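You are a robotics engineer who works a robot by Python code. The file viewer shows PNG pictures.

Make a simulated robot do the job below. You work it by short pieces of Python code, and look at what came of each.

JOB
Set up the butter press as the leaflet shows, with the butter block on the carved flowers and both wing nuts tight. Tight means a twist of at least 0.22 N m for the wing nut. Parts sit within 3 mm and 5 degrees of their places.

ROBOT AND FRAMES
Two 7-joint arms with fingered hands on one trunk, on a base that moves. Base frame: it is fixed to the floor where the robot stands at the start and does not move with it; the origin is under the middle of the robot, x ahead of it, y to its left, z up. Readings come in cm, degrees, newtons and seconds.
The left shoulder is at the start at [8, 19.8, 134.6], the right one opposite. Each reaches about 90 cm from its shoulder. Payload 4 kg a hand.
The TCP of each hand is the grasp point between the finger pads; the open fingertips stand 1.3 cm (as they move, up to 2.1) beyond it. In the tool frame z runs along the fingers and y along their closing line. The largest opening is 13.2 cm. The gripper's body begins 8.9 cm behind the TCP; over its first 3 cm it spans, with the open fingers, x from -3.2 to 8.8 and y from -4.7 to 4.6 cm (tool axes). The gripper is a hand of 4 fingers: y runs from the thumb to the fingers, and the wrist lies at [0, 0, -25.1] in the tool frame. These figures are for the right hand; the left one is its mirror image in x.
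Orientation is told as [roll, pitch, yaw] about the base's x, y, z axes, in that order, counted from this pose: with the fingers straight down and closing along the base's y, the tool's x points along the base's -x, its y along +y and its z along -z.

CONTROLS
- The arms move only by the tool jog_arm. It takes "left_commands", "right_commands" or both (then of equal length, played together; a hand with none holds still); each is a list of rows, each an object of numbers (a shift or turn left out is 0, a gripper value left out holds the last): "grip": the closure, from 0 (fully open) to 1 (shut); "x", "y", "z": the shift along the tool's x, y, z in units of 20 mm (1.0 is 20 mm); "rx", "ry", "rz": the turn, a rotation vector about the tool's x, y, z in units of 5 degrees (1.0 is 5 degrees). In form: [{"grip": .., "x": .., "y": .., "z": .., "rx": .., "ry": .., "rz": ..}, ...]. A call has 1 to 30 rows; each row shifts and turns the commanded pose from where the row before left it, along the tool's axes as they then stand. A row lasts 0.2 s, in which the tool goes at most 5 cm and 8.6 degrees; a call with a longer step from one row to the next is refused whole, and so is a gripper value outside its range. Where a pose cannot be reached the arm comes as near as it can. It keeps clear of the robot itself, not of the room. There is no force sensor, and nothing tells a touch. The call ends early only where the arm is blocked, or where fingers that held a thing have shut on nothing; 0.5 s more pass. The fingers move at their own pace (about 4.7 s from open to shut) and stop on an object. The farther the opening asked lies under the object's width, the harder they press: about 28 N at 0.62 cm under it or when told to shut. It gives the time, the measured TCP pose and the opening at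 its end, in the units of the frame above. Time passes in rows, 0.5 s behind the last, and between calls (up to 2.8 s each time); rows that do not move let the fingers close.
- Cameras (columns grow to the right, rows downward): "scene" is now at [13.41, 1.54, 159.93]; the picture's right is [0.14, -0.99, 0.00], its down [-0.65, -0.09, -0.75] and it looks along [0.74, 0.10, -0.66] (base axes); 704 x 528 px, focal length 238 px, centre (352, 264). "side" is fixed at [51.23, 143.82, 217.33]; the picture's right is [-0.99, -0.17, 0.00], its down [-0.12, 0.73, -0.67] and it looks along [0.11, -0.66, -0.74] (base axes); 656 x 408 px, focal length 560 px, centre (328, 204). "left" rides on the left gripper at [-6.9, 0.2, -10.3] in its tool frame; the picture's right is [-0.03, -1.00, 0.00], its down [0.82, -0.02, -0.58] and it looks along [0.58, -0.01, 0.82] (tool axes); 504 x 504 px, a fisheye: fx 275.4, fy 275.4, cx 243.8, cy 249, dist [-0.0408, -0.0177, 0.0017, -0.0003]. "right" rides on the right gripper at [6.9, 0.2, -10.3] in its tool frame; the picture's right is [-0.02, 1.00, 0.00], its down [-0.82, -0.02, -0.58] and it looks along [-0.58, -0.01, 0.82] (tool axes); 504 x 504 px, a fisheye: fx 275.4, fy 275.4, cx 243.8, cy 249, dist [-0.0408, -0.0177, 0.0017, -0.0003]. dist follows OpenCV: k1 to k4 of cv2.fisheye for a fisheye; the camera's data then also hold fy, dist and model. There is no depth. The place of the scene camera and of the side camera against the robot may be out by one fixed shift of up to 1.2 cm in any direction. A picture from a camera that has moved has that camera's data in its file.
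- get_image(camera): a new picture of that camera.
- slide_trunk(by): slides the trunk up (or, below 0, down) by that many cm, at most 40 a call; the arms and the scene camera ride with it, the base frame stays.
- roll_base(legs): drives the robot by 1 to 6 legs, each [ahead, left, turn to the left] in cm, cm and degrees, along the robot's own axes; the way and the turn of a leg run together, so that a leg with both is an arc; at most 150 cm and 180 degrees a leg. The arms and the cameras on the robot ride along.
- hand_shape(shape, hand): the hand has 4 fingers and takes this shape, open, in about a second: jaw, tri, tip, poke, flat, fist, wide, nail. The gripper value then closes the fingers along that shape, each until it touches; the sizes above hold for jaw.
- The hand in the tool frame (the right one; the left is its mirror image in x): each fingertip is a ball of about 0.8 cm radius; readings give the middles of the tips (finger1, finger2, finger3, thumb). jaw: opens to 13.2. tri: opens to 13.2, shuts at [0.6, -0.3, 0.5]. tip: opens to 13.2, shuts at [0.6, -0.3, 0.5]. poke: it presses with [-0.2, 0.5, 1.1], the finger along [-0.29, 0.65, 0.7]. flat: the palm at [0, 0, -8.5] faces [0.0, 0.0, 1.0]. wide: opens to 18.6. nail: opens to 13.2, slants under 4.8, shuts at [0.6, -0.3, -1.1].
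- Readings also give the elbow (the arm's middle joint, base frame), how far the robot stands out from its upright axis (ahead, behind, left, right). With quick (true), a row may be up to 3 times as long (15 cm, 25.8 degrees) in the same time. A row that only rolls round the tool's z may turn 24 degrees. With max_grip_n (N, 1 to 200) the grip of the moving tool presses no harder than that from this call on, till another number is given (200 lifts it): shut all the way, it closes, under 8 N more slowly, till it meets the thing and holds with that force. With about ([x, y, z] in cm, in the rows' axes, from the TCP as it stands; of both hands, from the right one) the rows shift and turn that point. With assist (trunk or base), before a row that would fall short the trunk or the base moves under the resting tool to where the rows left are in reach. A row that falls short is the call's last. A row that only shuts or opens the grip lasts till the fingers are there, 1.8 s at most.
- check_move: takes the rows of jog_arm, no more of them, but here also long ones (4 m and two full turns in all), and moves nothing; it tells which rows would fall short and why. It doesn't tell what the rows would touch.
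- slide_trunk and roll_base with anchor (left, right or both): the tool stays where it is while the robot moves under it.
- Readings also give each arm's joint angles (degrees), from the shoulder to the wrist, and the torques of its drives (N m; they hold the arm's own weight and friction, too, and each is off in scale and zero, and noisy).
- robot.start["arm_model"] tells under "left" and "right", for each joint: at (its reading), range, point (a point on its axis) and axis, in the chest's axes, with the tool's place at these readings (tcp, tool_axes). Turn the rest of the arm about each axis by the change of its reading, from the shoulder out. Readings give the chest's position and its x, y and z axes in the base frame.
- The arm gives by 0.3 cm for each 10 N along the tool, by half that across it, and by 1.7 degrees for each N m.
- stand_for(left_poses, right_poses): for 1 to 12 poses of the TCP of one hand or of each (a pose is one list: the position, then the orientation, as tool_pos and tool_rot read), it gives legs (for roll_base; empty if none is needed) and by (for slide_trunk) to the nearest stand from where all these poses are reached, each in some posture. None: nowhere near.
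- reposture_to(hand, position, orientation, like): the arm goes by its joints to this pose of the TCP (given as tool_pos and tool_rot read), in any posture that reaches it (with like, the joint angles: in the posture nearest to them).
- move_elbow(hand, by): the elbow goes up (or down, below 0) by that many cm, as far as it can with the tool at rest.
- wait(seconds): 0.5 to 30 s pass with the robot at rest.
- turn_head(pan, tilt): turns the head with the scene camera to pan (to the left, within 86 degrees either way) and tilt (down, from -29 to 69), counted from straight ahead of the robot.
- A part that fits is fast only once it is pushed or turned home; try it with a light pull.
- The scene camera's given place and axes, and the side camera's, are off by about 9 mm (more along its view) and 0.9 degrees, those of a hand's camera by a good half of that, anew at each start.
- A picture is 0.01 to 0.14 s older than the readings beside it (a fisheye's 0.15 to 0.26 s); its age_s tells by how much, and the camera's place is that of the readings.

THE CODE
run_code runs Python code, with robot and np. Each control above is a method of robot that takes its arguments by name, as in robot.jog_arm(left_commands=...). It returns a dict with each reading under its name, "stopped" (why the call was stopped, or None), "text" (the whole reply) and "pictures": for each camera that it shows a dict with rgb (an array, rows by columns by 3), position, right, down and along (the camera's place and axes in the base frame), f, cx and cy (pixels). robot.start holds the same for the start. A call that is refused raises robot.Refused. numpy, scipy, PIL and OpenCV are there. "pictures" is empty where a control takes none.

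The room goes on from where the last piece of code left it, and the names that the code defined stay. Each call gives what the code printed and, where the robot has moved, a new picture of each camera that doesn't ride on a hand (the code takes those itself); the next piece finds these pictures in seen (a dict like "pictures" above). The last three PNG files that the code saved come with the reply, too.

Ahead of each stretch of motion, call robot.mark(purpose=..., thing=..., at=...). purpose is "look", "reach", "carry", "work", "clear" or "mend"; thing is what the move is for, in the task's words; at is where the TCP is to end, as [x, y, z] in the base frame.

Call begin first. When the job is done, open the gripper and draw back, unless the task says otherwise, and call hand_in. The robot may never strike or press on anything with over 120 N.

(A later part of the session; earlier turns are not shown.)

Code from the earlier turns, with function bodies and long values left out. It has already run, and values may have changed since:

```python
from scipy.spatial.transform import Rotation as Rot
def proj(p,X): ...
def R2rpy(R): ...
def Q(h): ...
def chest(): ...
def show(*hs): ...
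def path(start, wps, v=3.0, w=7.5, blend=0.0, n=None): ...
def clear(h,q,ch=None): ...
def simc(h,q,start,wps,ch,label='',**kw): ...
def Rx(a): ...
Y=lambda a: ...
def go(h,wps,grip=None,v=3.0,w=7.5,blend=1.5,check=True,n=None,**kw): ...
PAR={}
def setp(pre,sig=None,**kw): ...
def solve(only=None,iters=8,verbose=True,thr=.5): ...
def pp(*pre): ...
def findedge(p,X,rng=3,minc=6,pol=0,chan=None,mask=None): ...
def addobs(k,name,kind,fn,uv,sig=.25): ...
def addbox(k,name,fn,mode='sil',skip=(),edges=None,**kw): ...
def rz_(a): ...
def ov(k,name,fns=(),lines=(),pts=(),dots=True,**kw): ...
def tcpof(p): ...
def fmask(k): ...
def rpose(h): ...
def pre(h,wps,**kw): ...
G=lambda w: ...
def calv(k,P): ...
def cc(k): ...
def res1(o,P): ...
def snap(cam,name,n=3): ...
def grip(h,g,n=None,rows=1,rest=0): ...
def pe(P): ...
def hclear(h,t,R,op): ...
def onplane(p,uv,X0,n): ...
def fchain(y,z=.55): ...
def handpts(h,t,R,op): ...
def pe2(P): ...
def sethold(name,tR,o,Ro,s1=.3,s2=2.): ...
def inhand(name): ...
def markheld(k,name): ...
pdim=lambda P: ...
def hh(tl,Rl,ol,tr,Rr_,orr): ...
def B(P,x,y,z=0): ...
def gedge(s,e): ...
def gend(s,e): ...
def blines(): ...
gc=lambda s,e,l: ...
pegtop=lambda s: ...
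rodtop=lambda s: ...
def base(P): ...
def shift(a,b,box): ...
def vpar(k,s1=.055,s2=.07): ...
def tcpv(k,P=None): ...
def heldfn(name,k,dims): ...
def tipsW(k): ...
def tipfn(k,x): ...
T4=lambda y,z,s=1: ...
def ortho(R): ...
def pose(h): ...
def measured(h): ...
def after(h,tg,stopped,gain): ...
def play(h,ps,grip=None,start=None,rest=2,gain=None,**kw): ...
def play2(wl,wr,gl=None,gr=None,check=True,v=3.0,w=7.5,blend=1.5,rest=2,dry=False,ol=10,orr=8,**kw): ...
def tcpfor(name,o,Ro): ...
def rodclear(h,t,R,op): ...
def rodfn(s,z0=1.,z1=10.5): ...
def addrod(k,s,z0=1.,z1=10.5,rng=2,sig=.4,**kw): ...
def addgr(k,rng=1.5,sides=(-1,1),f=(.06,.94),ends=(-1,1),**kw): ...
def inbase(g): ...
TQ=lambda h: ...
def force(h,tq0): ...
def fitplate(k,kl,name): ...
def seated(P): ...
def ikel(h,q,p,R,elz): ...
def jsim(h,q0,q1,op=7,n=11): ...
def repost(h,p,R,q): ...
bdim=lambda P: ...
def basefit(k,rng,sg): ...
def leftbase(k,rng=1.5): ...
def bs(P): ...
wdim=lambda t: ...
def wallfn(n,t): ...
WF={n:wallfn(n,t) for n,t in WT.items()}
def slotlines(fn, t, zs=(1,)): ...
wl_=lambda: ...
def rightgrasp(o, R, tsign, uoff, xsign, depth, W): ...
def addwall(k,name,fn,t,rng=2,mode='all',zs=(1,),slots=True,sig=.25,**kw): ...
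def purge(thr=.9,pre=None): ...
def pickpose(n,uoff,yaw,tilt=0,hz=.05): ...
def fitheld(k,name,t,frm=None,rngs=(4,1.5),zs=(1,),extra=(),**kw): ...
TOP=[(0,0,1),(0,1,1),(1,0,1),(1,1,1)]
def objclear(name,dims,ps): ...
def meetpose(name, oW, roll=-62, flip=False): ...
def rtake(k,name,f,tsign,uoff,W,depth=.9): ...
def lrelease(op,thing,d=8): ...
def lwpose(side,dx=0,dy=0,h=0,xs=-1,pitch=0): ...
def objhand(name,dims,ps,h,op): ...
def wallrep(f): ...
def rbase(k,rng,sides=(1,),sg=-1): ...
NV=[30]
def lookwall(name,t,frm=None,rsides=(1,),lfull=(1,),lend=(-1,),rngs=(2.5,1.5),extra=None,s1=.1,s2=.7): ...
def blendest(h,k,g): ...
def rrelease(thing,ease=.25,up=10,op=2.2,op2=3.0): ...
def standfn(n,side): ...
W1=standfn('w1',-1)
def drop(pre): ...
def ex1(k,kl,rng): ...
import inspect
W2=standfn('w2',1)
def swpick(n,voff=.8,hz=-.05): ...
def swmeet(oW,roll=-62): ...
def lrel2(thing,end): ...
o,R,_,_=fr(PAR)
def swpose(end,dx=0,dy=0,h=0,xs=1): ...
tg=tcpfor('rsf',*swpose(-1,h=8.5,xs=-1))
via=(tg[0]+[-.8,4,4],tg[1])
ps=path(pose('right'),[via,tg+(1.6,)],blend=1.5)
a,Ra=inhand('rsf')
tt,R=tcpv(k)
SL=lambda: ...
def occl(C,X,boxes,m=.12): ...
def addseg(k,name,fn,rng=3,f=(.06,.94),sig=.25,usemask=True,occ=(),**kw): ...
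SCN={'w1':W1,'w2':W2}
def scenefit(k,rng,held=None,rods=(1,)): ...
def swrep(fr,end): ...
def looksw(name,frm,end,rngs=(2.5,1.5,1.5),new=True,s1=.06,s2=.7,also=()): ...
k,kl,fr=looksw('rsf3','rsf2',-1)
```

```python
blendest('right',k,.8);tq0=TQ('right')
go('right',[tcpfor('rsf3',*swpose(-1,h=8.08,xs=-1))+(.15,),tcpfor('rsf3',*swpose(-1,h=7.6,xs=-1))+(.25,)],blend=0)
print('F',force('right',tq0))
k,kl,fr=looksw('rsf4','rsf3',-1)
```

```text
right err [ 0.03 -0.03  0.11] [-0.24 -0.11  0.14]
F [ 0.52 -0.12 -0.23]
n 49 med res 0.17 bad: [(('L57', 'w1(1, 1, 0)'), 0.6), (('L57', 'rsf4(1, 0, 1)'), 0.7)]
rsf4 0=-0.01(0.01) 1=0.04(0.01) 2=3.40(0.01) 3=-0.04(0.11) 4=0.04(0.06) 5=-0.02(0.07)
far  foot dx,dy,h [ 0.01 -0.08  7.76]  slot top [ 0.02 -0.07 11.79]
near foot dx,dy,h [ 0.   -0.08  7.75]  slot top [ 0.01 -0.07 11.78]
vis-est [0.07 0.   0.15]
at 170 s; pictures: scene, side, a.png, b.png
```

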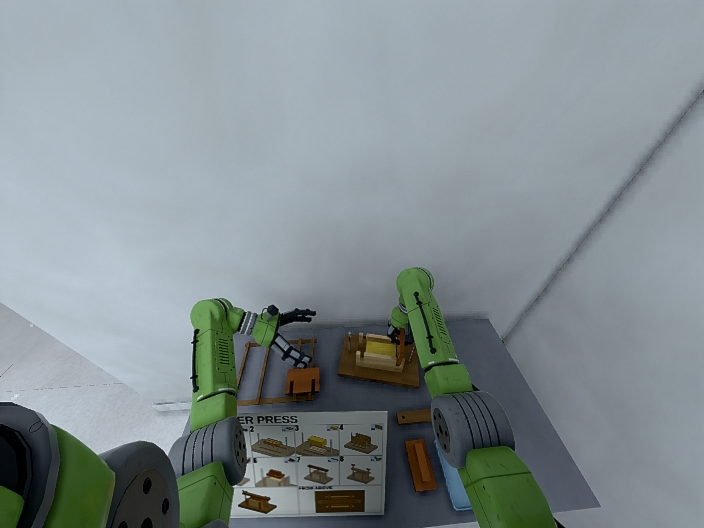

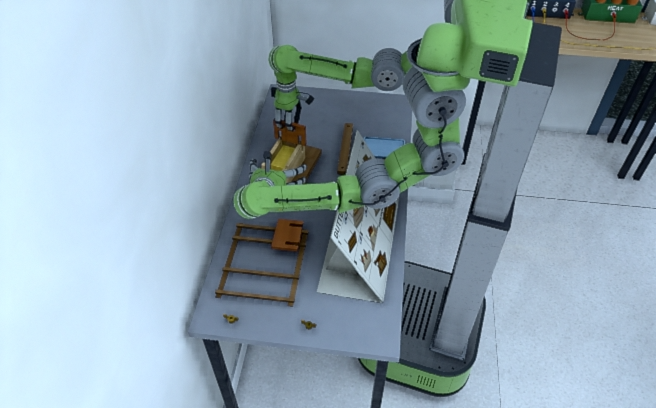

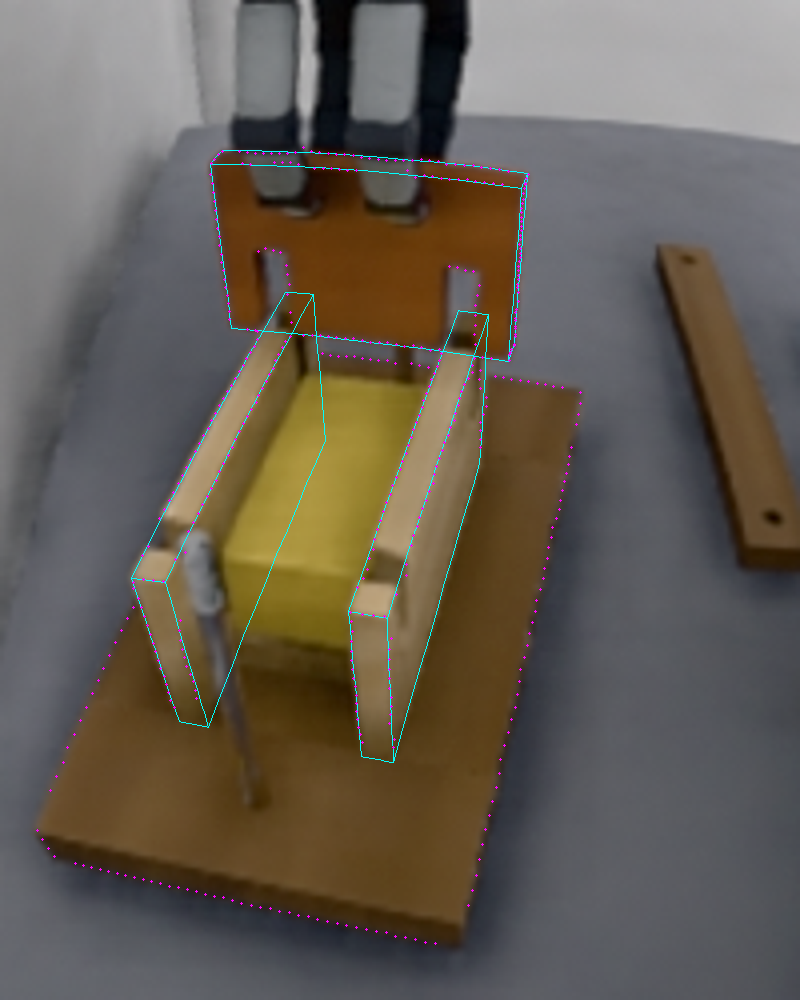

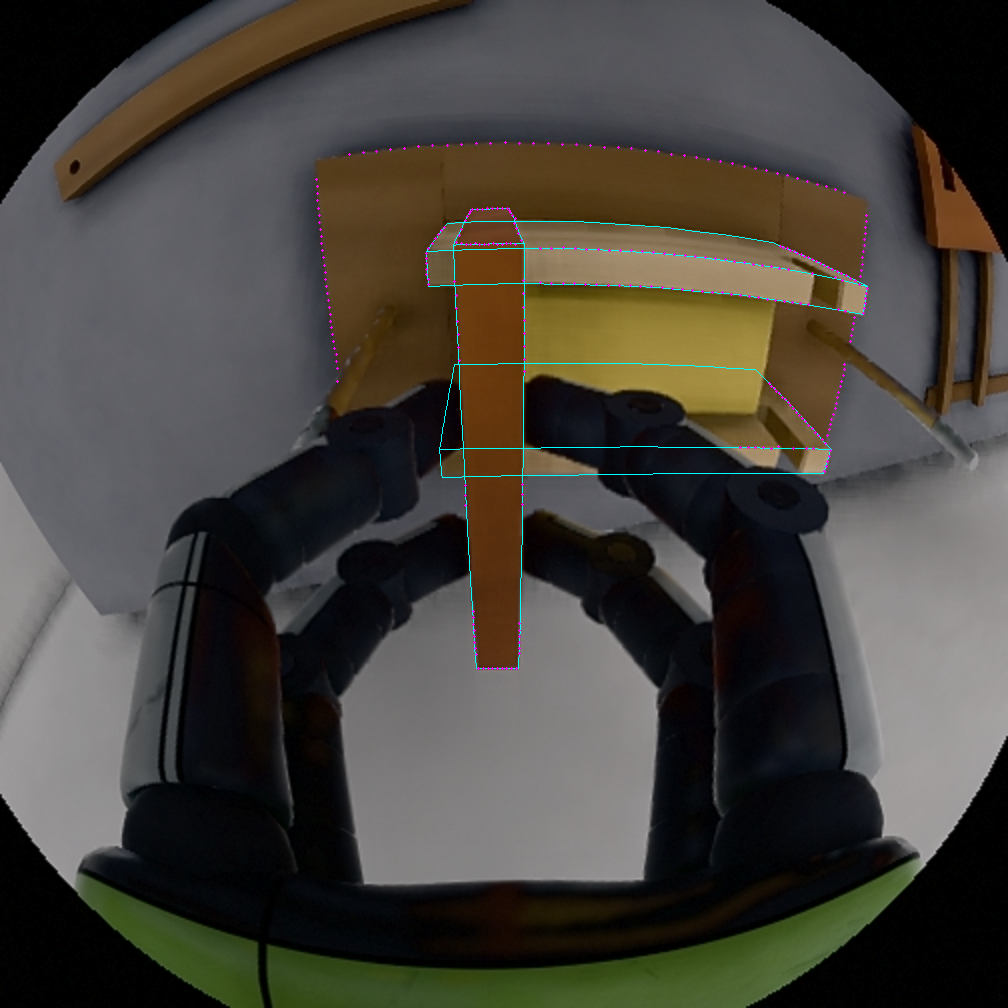

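```python
blendest('right',k,.7)
go('right',[tcpfor('rsf4',*swpose(-1,h=4.2,xs=-1))+(.7,)],blend=0)
print('F',force('right',tq0))
k,kl,fr=looksw('rsf5','rsf4',-1)
```

```text
right err [ 0.09 -0.08  0.02] [ 0.03  0.02 -0.09]
F [-0.55  0.05  0.65]
n 44 med res 0.21 bad: [(('R58', 'base(0, 1, 1)'), 0.5), (('L58', 'base(0, 1, 0)'), 0.6), (('R58', 'rsf5(1, 0, 1)'), 0.6), (('L58', 'rsf5(0, 0, 1)'), 0.6), (('L58', 'rsf5(1, 0, 1)'), 0.8), (('R58', 'w1(0, 1, 1)'), 0.7)]
rsf5 0=-0.01(0.01) 1=0.03(0.01) 2=3.41(0.01) 3=0.53(0.11) 4=0.03(0.07) 5=0.19(0.07)
far  foot dx,dy,h [-0.2   0.03  4.24]  slot top [-0.16  0.02  8.27]
near foot dx,dy,h [-0.16  0.03  4.26]  slot top [-0.12  0.02  8.29]
vis-est [-0.03 -0.12  0.05]
at 172 s; pictures: scene, side, a.png, b.png
```

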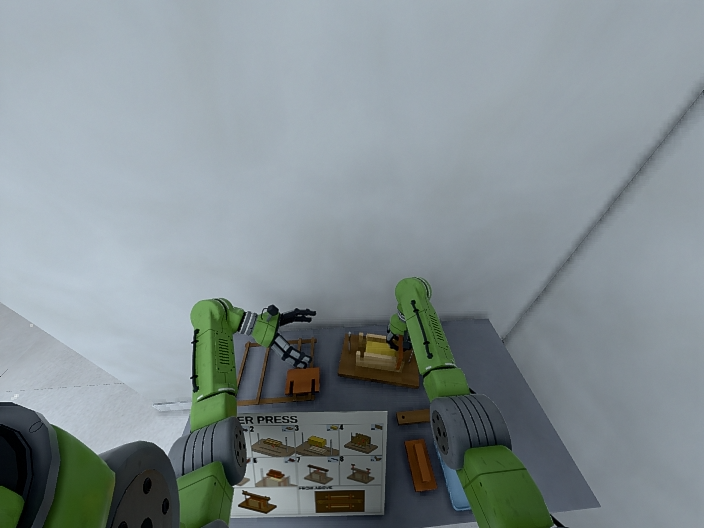

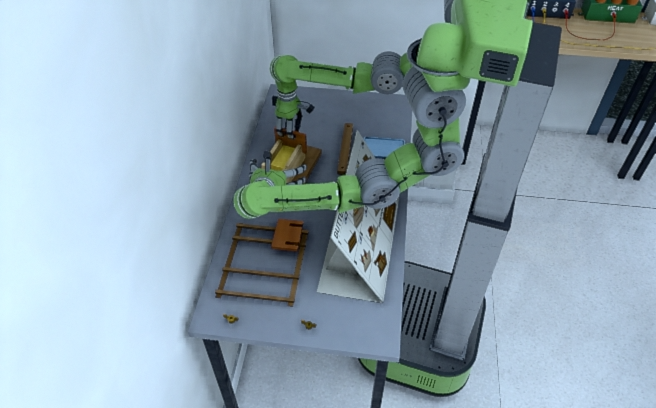

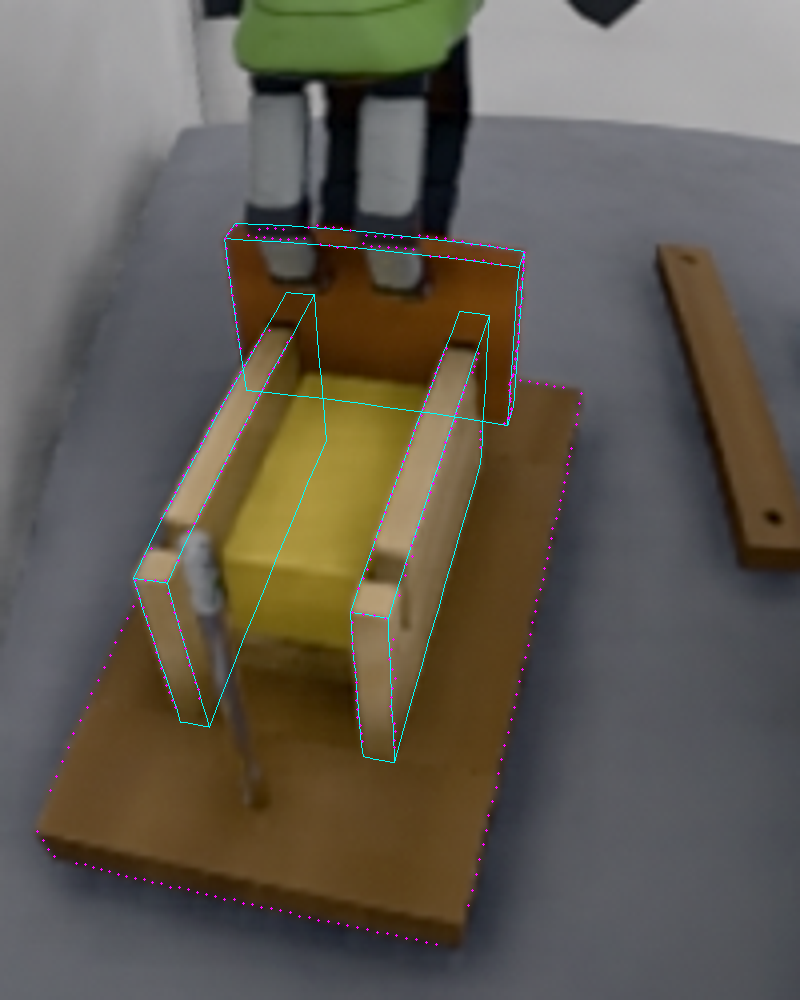

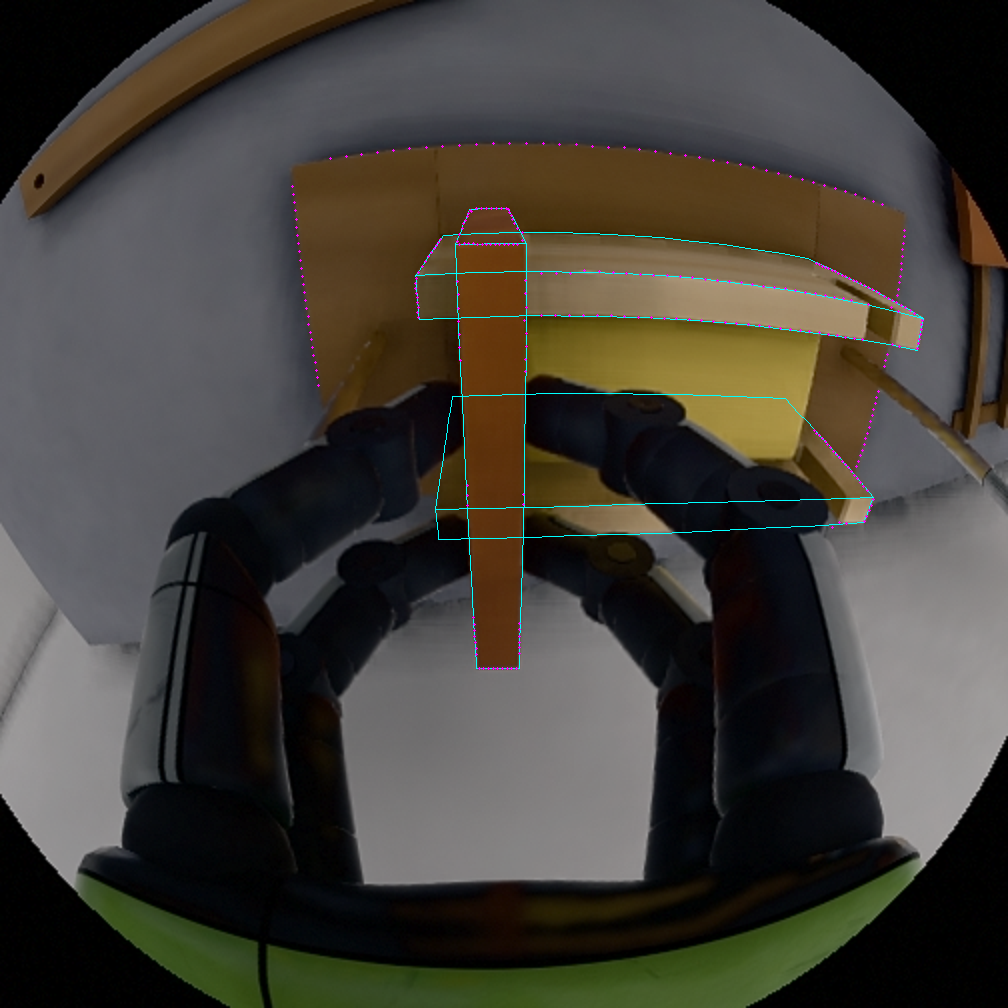

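```python
blendest('right',k,.75);tq0=TQ('right')
go('right',[tcpfor('rsf5',*swpose(-1,h=4.1,xs=-1))+(.1,),tcpfor('rsf5',*swpose(-1,h=3.6,xs=-1))+(.2,)],blend=0)
print('F',force('right',tq0))
k,kl,fr=looksw('rsf6','rsf5',-1)
```

```text
right err [-0.   -0.05  0.05] [-0.08 -0.26 -0.27]
F [ 0.51  0.27 -1.02]
n 43 med res 0.19 bad: [(('L59', 'rsf6(1, 0, 1)'), 0.8), (('L59', 'rsf6(2, 0, 0)'), 0.6)]
rsf6 0=-0.00(0.01) 1=0.02(0.01) 2=3.41(0.01) 3=0.03(0.11) 4=0.09(0.06) 5=-0.04(0.07)
far  foot dx,dy,h [0.   0.04 3.61]  slot top [0.01 0.05 7.64]
near foot dx,dy,h [0.03 0.05 3.6 ]  slot top [0.04 0.05 7.63]
vis-est [-0.05  0.03  0.  ]
at 173 s; pictures: scene, side, a.png, b.png
```

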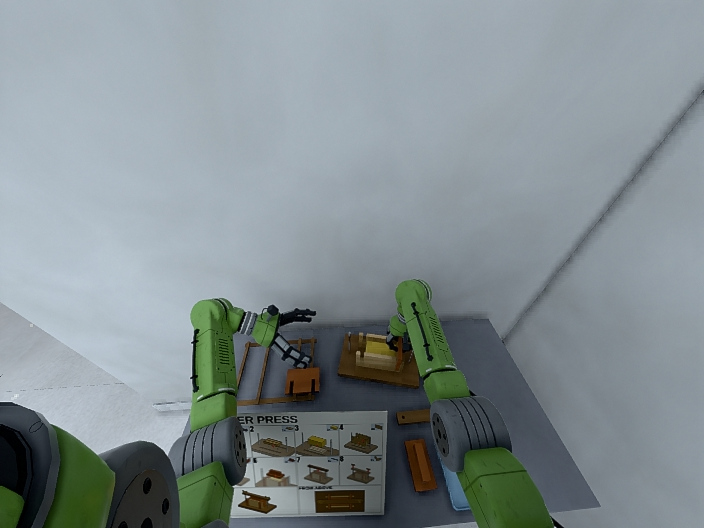

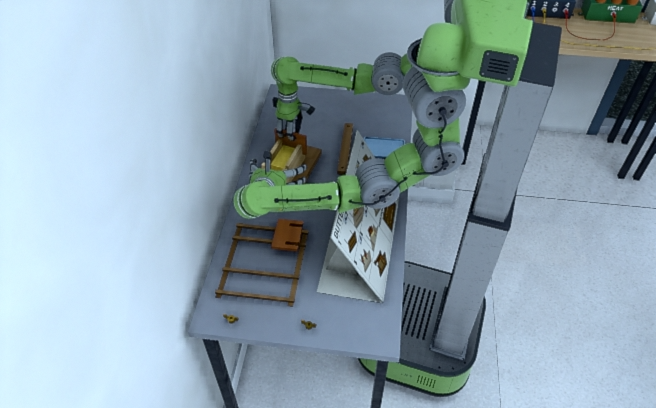

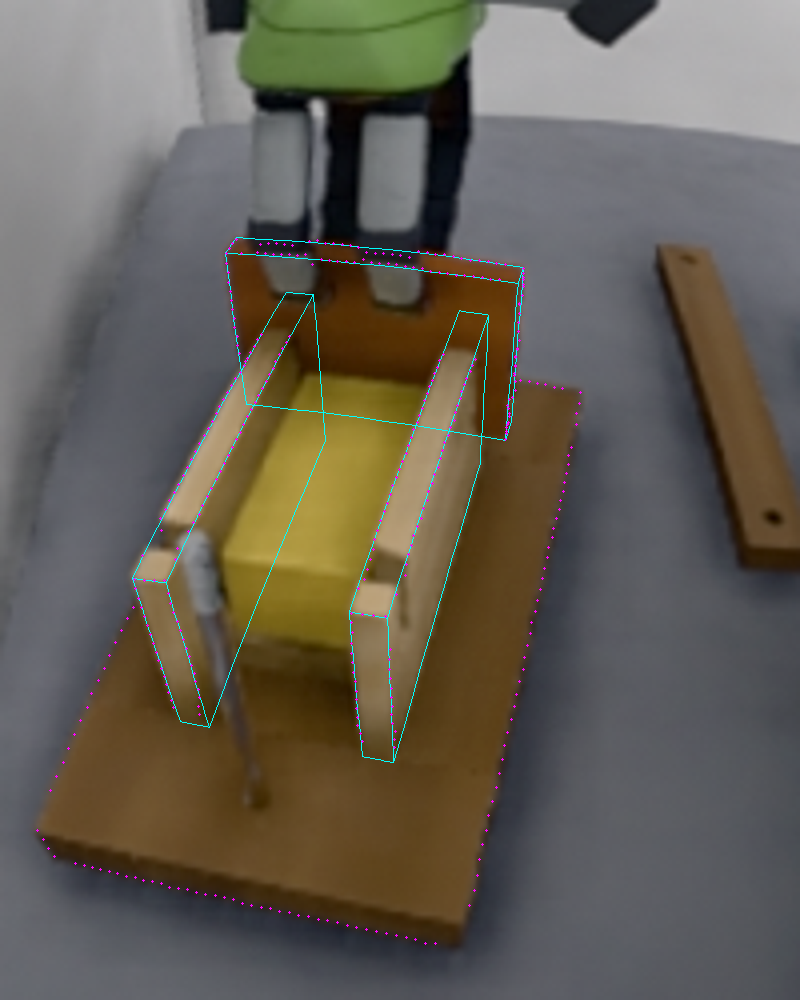

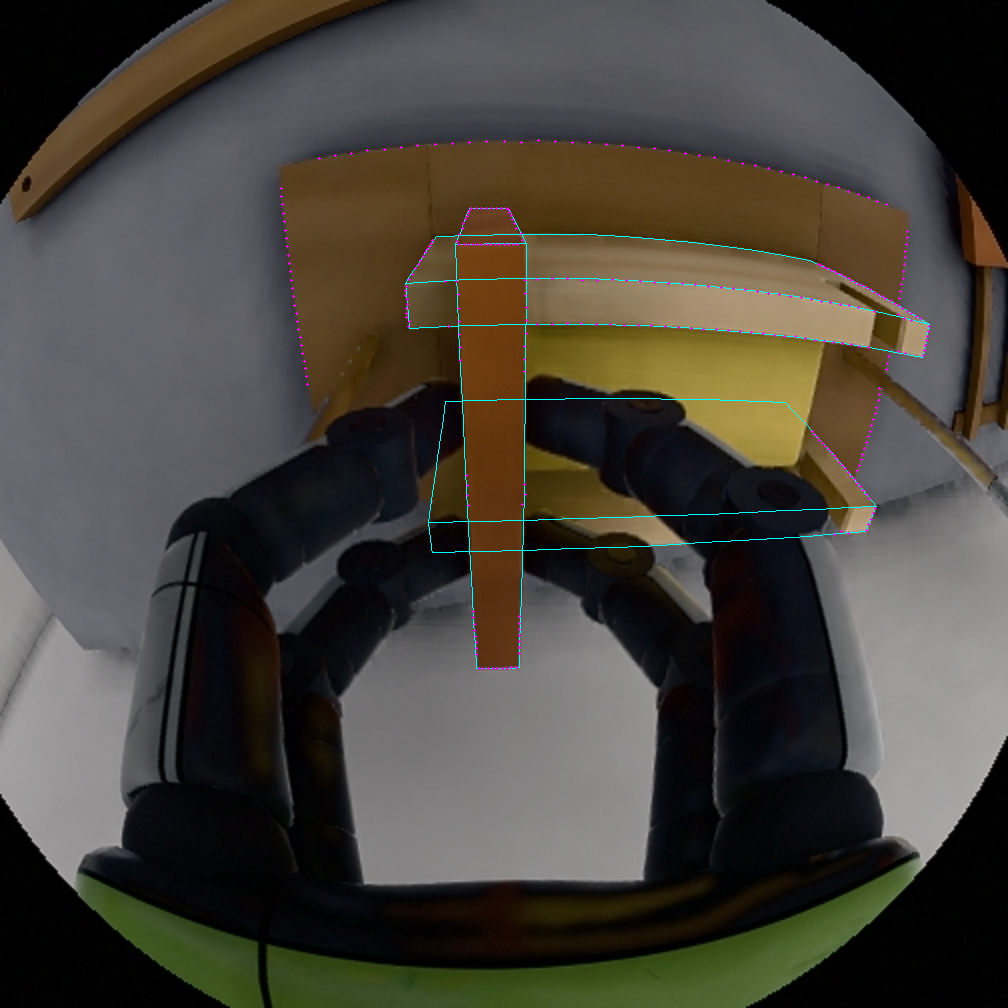

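```python
blendest('right',k,.5)
go('right',[tcpfor('rsf6',*swpose(-1,h=1.25,xs=-1))+(.5,)],blend=0)
Fz=force('right',tq0);print('F',Fz)
k,kl,fr=looksw('rsf7','rsf6',-1)
```

```text
right err [ 0.14 -0.06  0.09] [-0.06 -0.15 -0.24]
F [ 0.55  0.22 -0.53]
n 43 med res 0.19 bad: [(('L60', 'rsf7(1, 0, 1)'), 0.6), (('L60', 'rsf7(2, 0, 0)'), 0.7)]
rsf7 0=-0.00(0.01) 1=0.02(0.01) 2=3.42(0.01) 3=-0.04(0.11) 4=0.06(0.07) 5=0.00(0.07)
far  foot dx,dy,h [-0.01 -0.04  1.26]  slot top [-0.01 -0.03  5.29]
near foot dx,dy,h [ 0.02 -0.03  1.26]  slot top [ 0.02 -0.03  5.29]
vis-est [0.02 0.   0.02]
at 175 s; pictures: scene, side, a.png, b.png
```

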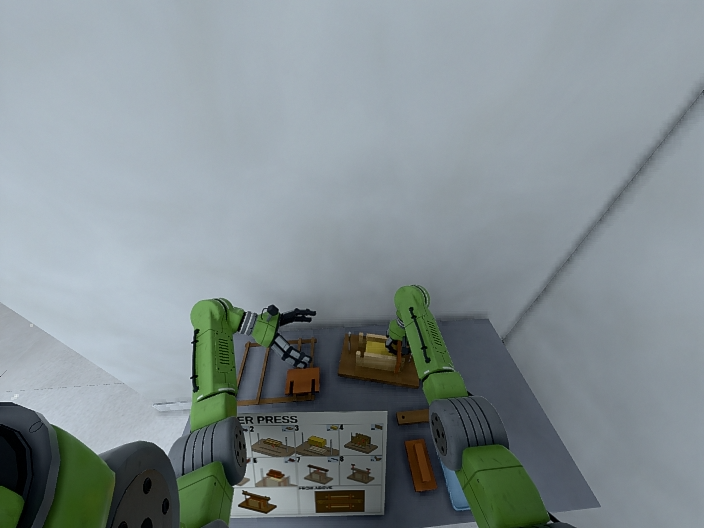

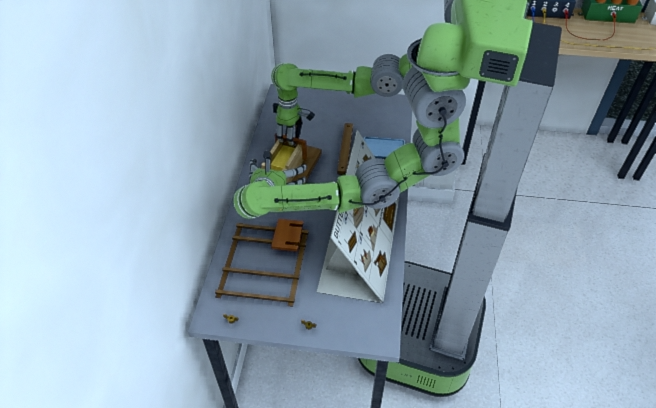

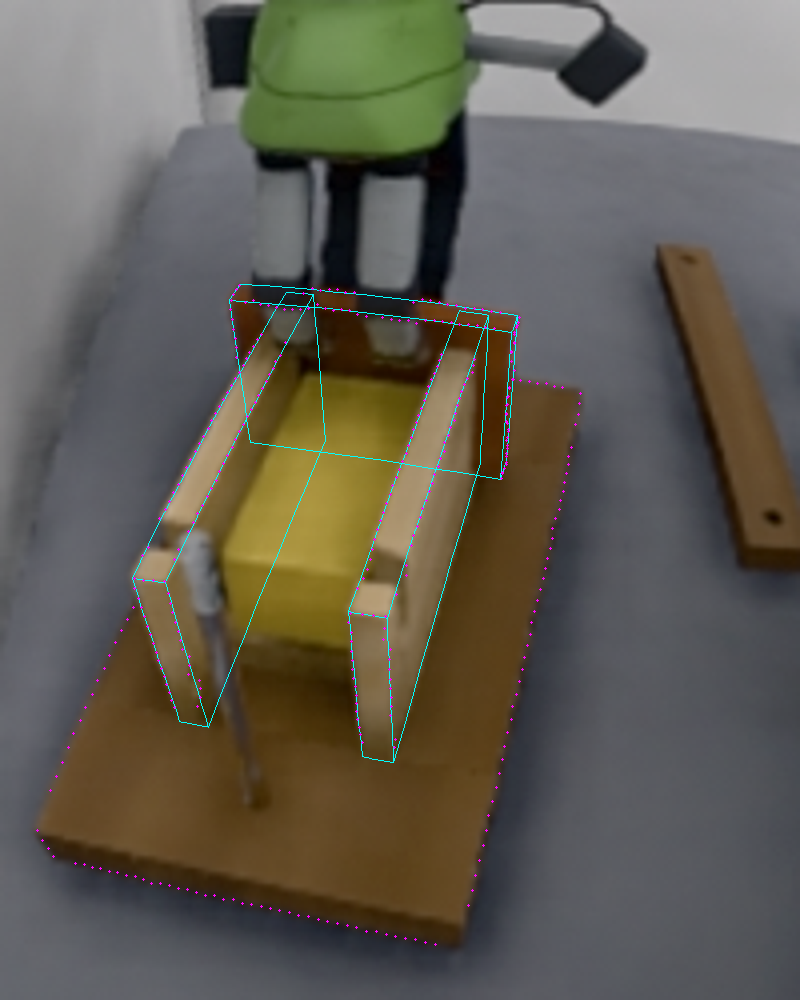

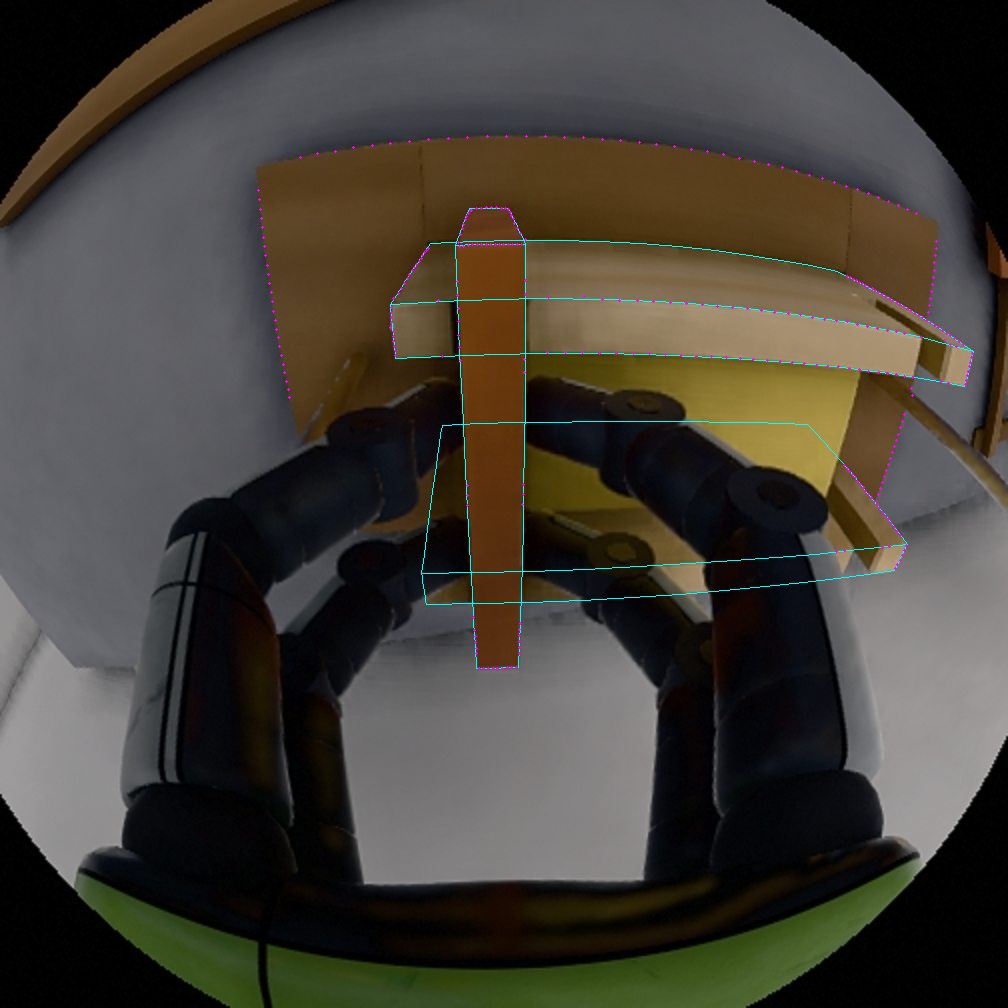

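```python
go('right',[tcpfor('rsf7',*swpose(-1,h=.2,xs=-1))+(.4,),tcpfor('rsf7',*swpose(-1,h=-.18,xs=-1))+(.2,)],blend=0)
Fz=force('right',tq0);print('F',Fz)
k,kl,fr=looksw('rsf8','rsf7',-1);show('right')
```

```text
right err [0.11 0.07 0.17] [ 0.03 -0.07  0.28]
F [ 1.18 -0.19 -3.59]
n 45 med res 0.18 bad: [(('R61', 'rsf8(0, 0, 0)'), 0.8), (('L61', 'rsf8(1, 0, 1)'), 0.6), (('L61', 'rsf8(2, 0, 1)'), 0.9)]
rsf8 0=-0.01(0.01) 1=0.03(0.01) 2=3.40(0.01) 3=-0.12(0.11) 4=-0.11(0.07) 5=-0.07(0.08)
far  foot dx,dy,h [ 0.05 -0.05  0.03]  slot top [ 0.04 -0.03  4.06]
near foot dx,dy,h [ 0.02 -0.04  0.01]  slot top [ 0.01 -0.03  4.04]
vis-est [0.03 0.01 0.17]
right [88.63, 6.01, 90.17] [-0.1, 0.0, -10.2] w 1.11 q [-12.1, 10.6, 43.2, 35.2, 34.5, -108.0, -42.4] el [57.88, 4.6, 119.7] 
   tq [0.63, 14.24, 10.93, 5.61, -0.1, 0.08, 0.04] tips [[1.7, 1.15, 0.45], [-1.84, 1.11, 0.37], [-1.76, -1.11, 0.4], [1.87, -1.05, 0.34]]
t 176.4 chest [34.83, 24.48, 143.09] base [34.81, 24.39, -9.6]
at 176 s; pictures: scene, side, a.png, b.png
```

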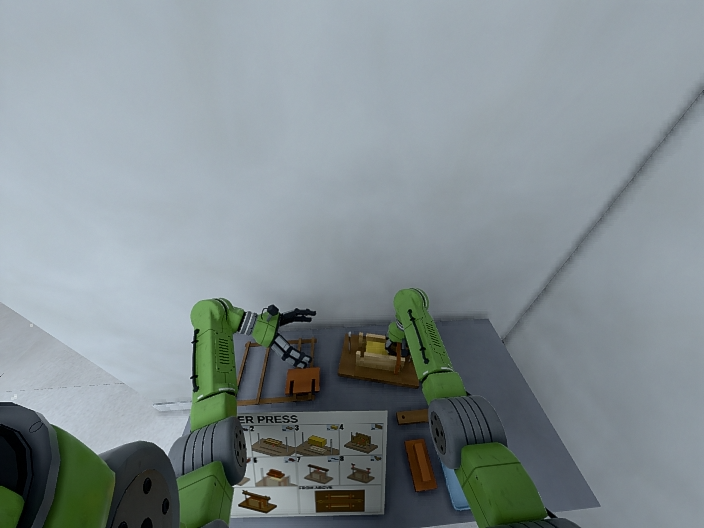

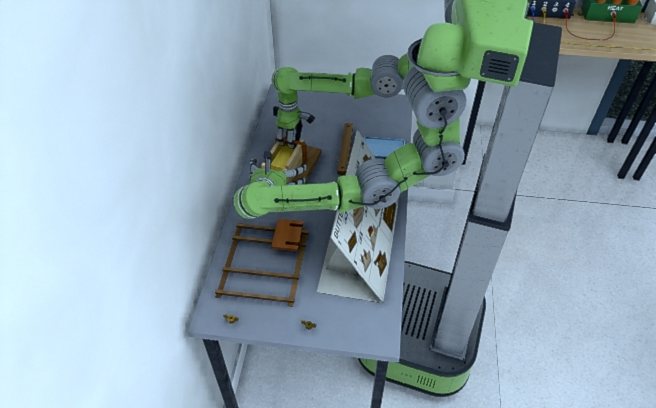

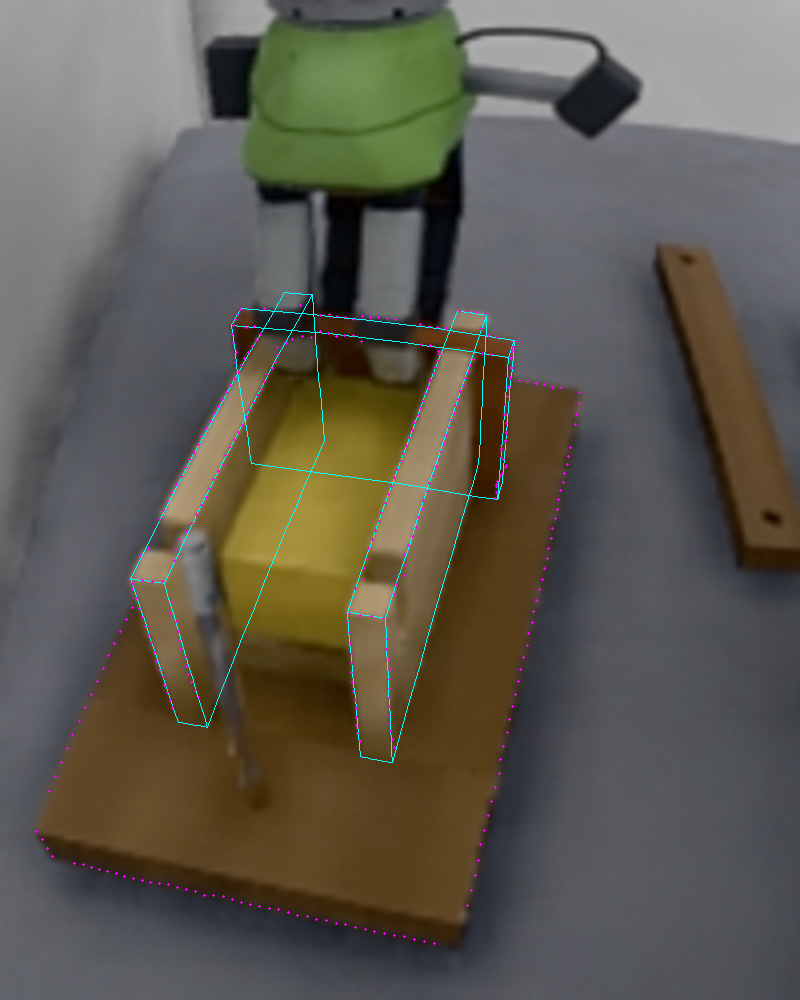

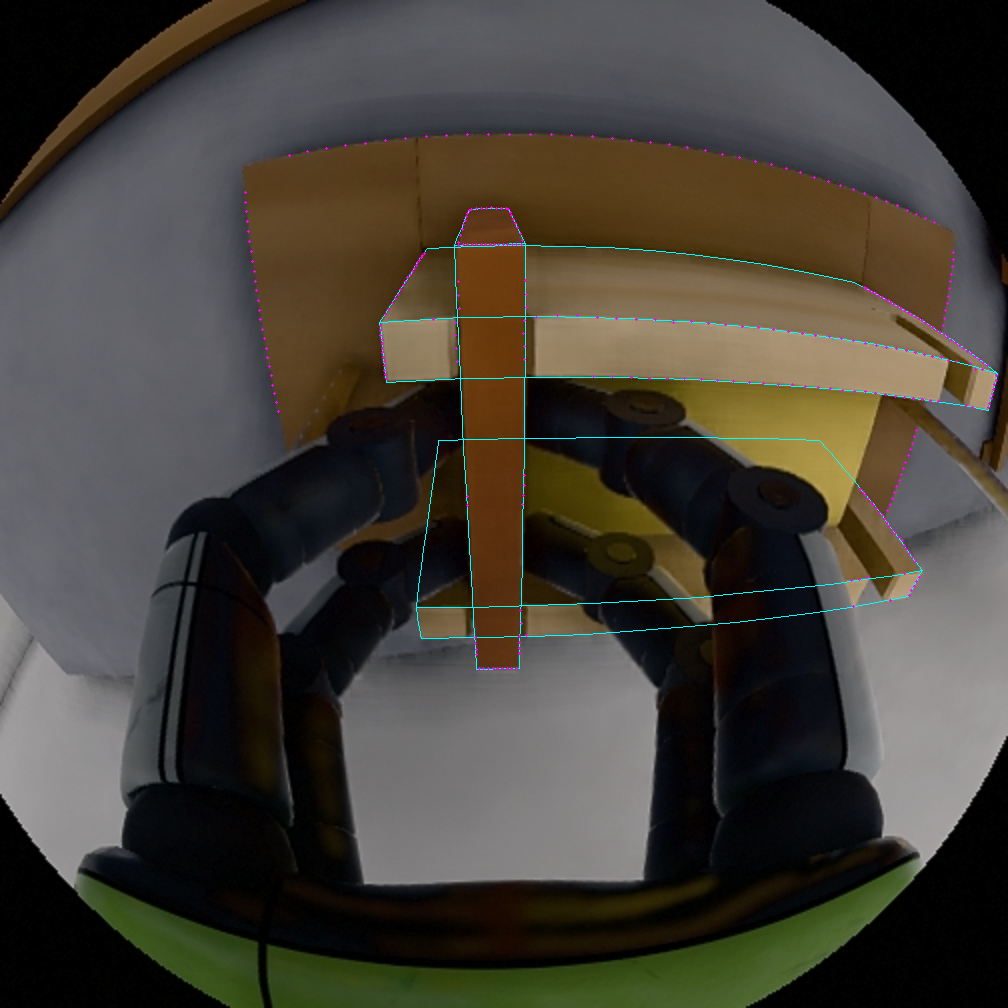

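```python
rrelease('end wall',ease=.17,up=10,op=2.2,op2=2.6)
def endfn(n,end):
    def f(P):
        R=rz_(P['base.a']+P[n+'.a']-90)@Rx(-90+P[n+'.r']);d=wdim('sw')(P)/2
        return B(P,end*P['lw.s']+P[n+'.x'],P[n+'.y'],P[n+'.z'])-R[:,1]*d[1],R,-d,d
    setp(n,x=(0.03,.1),y=(-.05,.1),z=(0,.2),a=(0,.5),r=(0,1));return f
E1=endfn('e1',-1);SCN['e1']=E1
NV[0]+=1;k,kl='R%d'%NV[0],'L%d'%NV[0];snap('right',k);snap('left',kl)
for rng in(2,1.5):
    for kk in(k,kl):scenefit(kk,rng)
    solve(['e1','v_'+k,'v_'+kl],iters=5)
pp('e1');ov(kl,'a.png',list(SCN.values()),box=(130,40,330,290),s=4,gam=.8)
tp,Rp=swpick('sn',voff=.3,hz=-.12)
for ez in(118,119,120,121,122):
    q=ikel('left',np.array([4,-26,62,57,38,-115,136.]),tp+[0,0,6],Rp,ez);print(ez,q.round(0),clear('left',q))
    simc('left',q,(tp+[0,0,6],Rp),[(tp,Rp)],chest(),'down')
```

```text
right err [ 0.03 -0.06 -0.  ] [ 0.01 -0.01  0.2 ]
n 45 med res 0.18 bad: [(('L62', 'w1(1, 1, 0)'), 0.6), (('L62', 'e1(1, 0, 1)'), 0.6), (('L62', 'e1(2, 0, 0)'), 1.0)]
n 45 med res 0.18 bad: [(('L62', 'w1(1, 1, 0)'), 0.5), (('L62', 'e1(1, 0, 1)'), 0.6), (('L62', 'e1(2, 0, 0)'), 0.7)]
e1 x=0.09(0.03) y=-0.08(0.01) z=0.00(0.02) a=-0.12(0.14) r=0.29(0.19)
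118 [   4.  -28.   71.   45.   34. -107.  132.] 2.7274353318671762
down         2 q [  4. -22.  61.  41.  29. -96. 127.] maxerr 0.00 minclear -1.0 end -1.0 el [ 53.  42. 116.]
119 [   4.  -29.   76.   40.   33. -105.  131.] 3.25632092392459
down         2 q [  4. -23.  65.  36.  28. -94. 126.] maxerr 0.00 minclear -0.5 end -0.5 el [ 53.  42. 117.]
120 [   4.  -30.   80.   35.   32. -102.  130.] 3.7930364230162725
down         2 q [  4. -23.  69.  32.  27. -92. 126.] maxerr 0.00 minclear 0.0 end 0.0 el [ 53.  42. 118.]
121 [   4.  -31.   84.   30.   31. -100.  129.] 4.276953127552221
down         2 q [  4. -24.  72.  27.  27. -90. 125.] maxerr 0.00 minclear 0.4 end 0.4 el [ 54.  42. 119.]
122 [  4. -32.  88.  24.  29. -97. 128.] 4.872131462733781
down         2 q [  4. -24.  76.  22.  26. -87. 124.] maxerr 0.00 minclear 1.0 end 1.0 el [ 54.  42. 120.]
at 180 s; pictures: scene, side, a.png
```

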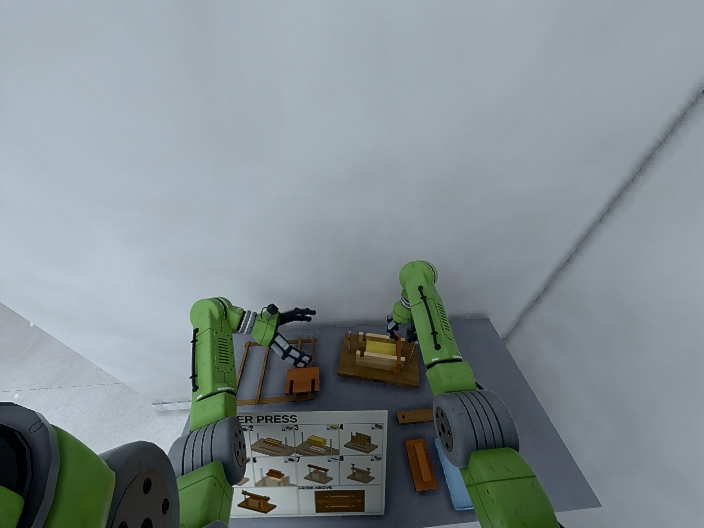

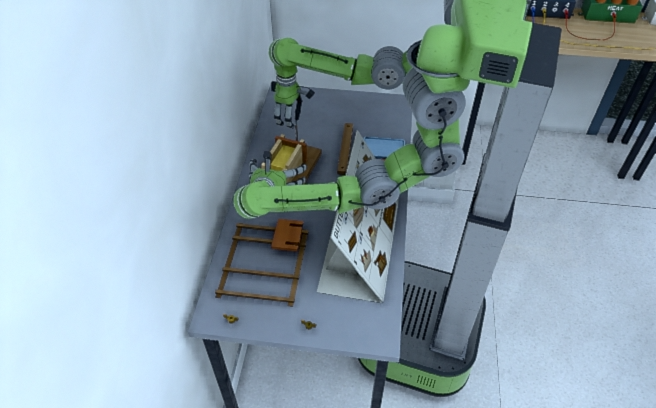

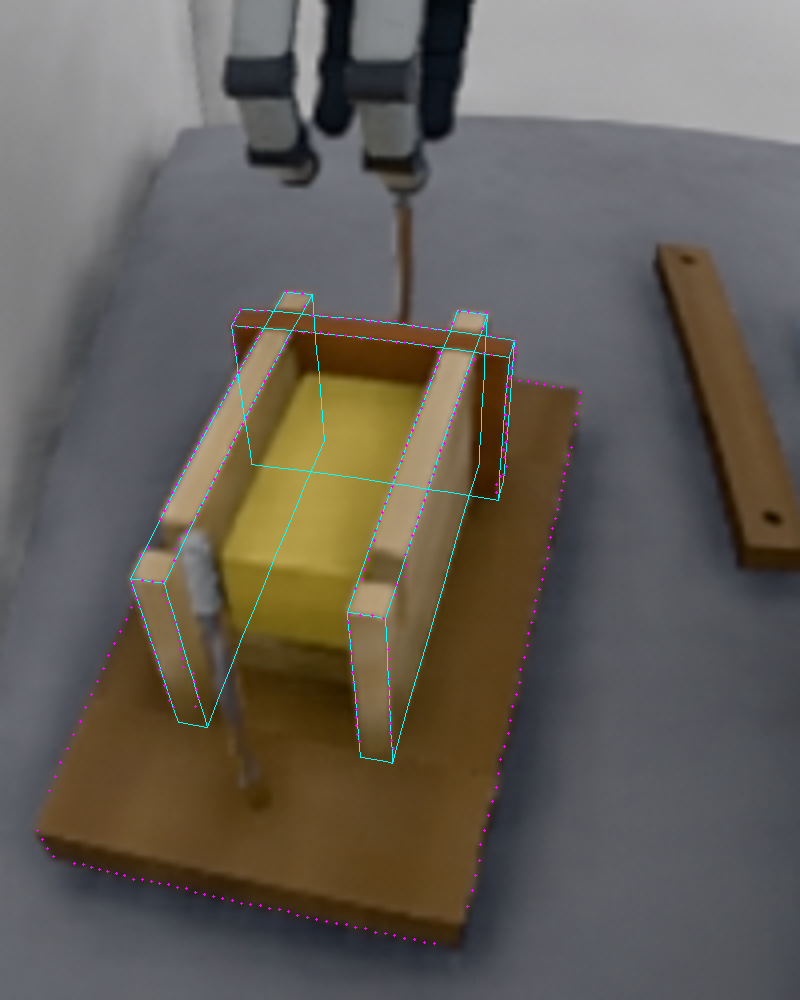

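```python
def swpick(n,voff=.3,hz=-.12,tilt=0):
    o,R,_,_=WF[n](PAR);Rg=Rot.from_rotvec(np.radians(tilt)*R[:,0]).as_matrix()@Y(PAR[n+'.a']-90)
    return o+voff*R[:,1]+[0,0,hz]-.5*Rg[:,2],Rg
for voff,tilt in((.3,0),(-.4,0),(-.4,2)):
  tp,Rp=swpick('sn',voff,tilt=tilt);print(voff,tilt,tp,Rp[:,2])
  for ez in(122,123):
    q=ikel('left',np.array([4,-26,62,57,38,-115,136.]),tp+[0,0,4],Rp,ez);print(ez,q.round(0),clear('left',q))
    simc('left',q,(tp+[0,0,4],Rp),[(tp,Rp)],chest(),'down')
tp,Rp=swpick('sn',-.4);q=ikel('left',np.array([4,-26,62,57,38,-115,136.]),tp+[0,0,4],Rp,122.5);jsim('left',Q('left'),q,op=13)
```

```text
0.3 0 [82.23 39.04 82.43] [ 0.  0. -1.]
122 [  4. -30.  87.  20.  27. -92. 126.] 3.9370360320459836
down         2 q [  4. -24.  78.  18.  25. -86. 123.] maxerr 0.00 minclear 1.4 end 1.4 el [ 54.  42. 120.]
123 [  4. -29.  91.  14.  26. -89. 124.] 4.490562257036681
down         2 q [  4. -24.  82.  13.  24. -83. 122.] maxerr 0.00 minclear 1.9 end 1.9 el [ 55.  42. 121.]
-0.4 0 [82.93 39.07 82.43] [ 0.  0. -1.]
122 [  4. -27.  86.  18.  27. -92. 125.] 4.082322798350968
down         2 q [  4. -22.  77.  17.  25. -86. 123.] maxerr 0.00 minclear 1.6 end 1.6 el [ 55.  42. 120.]
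123 [  4. -27.  89.  13.  26. -89. 124.] 4.646235387973063
down         2 q [  4. -22.  80.  12.  24. -83. 122.] maxerr 0.00 minclear 2.1 end 2.1 el [ 56.  42. 121.]
-0.4 2 [82.95 39.07 82.43] [-0.03 -0.   -1.  ]
122 [  4. -24.  84.  17.  29. -94. 126.] 4.290951926278939
down         2 q [  4. -19.  76.  16.  26. -88. 124.] maxerr 0.00 minclear 1.9 end 1.9 el [ 56.  42. 120.]
123 [  4. -24.  88.  11.  28. -92. 125.] 4.852357560968751
down         2 q [  4. -19.  79.  11.  25. -86. 123.] maxerr 0.00 minclear 2.4 end 2.4 el [ 56.  42. 121.]
[ 84.8  35.1 105.5] [  0. -62. -90.] [  30.  -12.   57.   53.  121. -145.   55.] arm 2.5 hand 11.1 tab 23.0 rod 13.5
[ 84.8  34.2 103.2] [-21. -55. -66.] [  27.  -13.   60.   49.  112. -140.   62.] arm 2.6 hand 11.5 tab 19.2 rod 11.5
[ 84.7  33.6 100.8] [-31. -45. -51.] [  25.  -15.   63.   45.  102. -134.   69.] arm 2.7 hand 11.8 tab 15.8 rod 10.3
[84.5 33.2 98.3] [-35. -34. -42.] [  22.  -16.   66.   42.   93. -129.   76.] arm 2.9 hand 12.5 tab 12.8 rod 10.7
[84.1 33.2 95.9] [-35. -24. -35.] [  20.  -18.   69.   38.   83. -124.   83.] arm 3.1 hand 13.4 tab 10.2 rod 11.6
[83.7 33.5 93.6] [-33. -15. -29.] [  17.  -19.   72.   34.   74. -118.   90.] arm 3.3 hand 14.0 tab 8.2 rod 10.2
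[83.3 34.2 91.5] [-28.  -7. -22.] [  14.  -21.   75.   31.   65. -113.   97.] arm 3.5 hand 13.5 tab 6.7 rod 9.5
[82.9 35.2 89.7] [-22.  -1. -16.] [  12.  -23.   78.   27.   55. -107.  104.] arm 3.8 hand 13.1 tab 5.7 rod 9.2
[82.7 36.4 88.2] [-15.   2.  -9.] [   9.  -24.   81.   23.   46. -102.  111.] arm 4.1 hand 12.8 tab 5.1 rod 9.1
[82.7 37.7 87.1] [-7.  2. -3.] [  6. -26.  84.  20.  36. -96. 118.] arm 4.3 hand 12.7 tab 4.9 rod 9.5
[82.9 39.1 86.4] [-0. -0.  3.] [  4. -27.  87.  16.  27. -91. 125.] arm 4.3 hand 12.6 tab 5.2 rod 10.1
at 180 s; pictures: none, as the robot has not moved
```

```python
tp,Rp=swpick('sn',-.3,tilt=1.);q=ikel('left',np.array([4,-26,62,57,38,-115,136.]),tp+[0,0,4.5],Rp,122.7)
robot.mark(purpose='reach',thing='end wall',at=tp.tolist())
repost('left',tp+[0,0,4.5],Rp,q);show('left');print(clear('left',Q('left')))
pre('left',[(tp,Rp,1.)])
NV[0]+=1;kl='L%d'%NV[0];snap('left',kl)
for rng in(4,1.5):
    addwall(kl,'sn',WF['sn'],'sw',rng=rng,edges=TOP);solve(['sn','v_'+kl],iters=5)
pp('sn');print(tcpv(kl)[0]-pose('left')[0])
ov(kl,'a.png',[WF['sn']],s=2,gam=.8)
```

```text
left err [-0.04  0.02 -0.02] [ 0.09  0.03 -0.06]
left [82.86, 39.09, 86.81] [0.1, 1.1, 2.5] w 12.93 q [4.1, -20.2, 56.9, 53.0, 35.8, -110.4, 133.5] el [52.56, 42.05, 116.03] 
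   tq [-0.75, 7.77, 11.75, 6.59, -0.05, 0.06, -0.13] tips [[-1.79, 7.21, 0.49], [1.77, 7.23, 0.5], [1.81, -7.22, 0.5], [-1.7, -7.27, 0.61]]
t 181.9 chest [34.94, 24.34, 142.92] base [34.82, 24.39, -9.6]
0.9210529461449859
left         5 q [   4.  -16.   49.   50.   32. -101.  129.] maxerr 0.00 minclear -1.5 end -1.5 el [ 54.  42. 115.]
n 56 med res 0.19 bad: [(('L63', 'sn(0, 1, 1)'), 0.5), (('L63', 'sn(1, 0, 1)'), 0.6), (('L63', 'sns-111'), 2.0), (('L63', 'snb-11'), 0.8)]
n 55 med res 0.19 bad: [(('L63', 'sn(0, 1, 1)'), 0.5), (('L63', 'sn(1, 0, 1)'), 0.8), (('L63', 'snb-11'), 0.8)]
sn x=82.53(0.01) y=39.05(0.01) a=92.74(0.08)
[-0.16 -0.07  0.09]
at 182 s; pictures: scene, side, a.png
```

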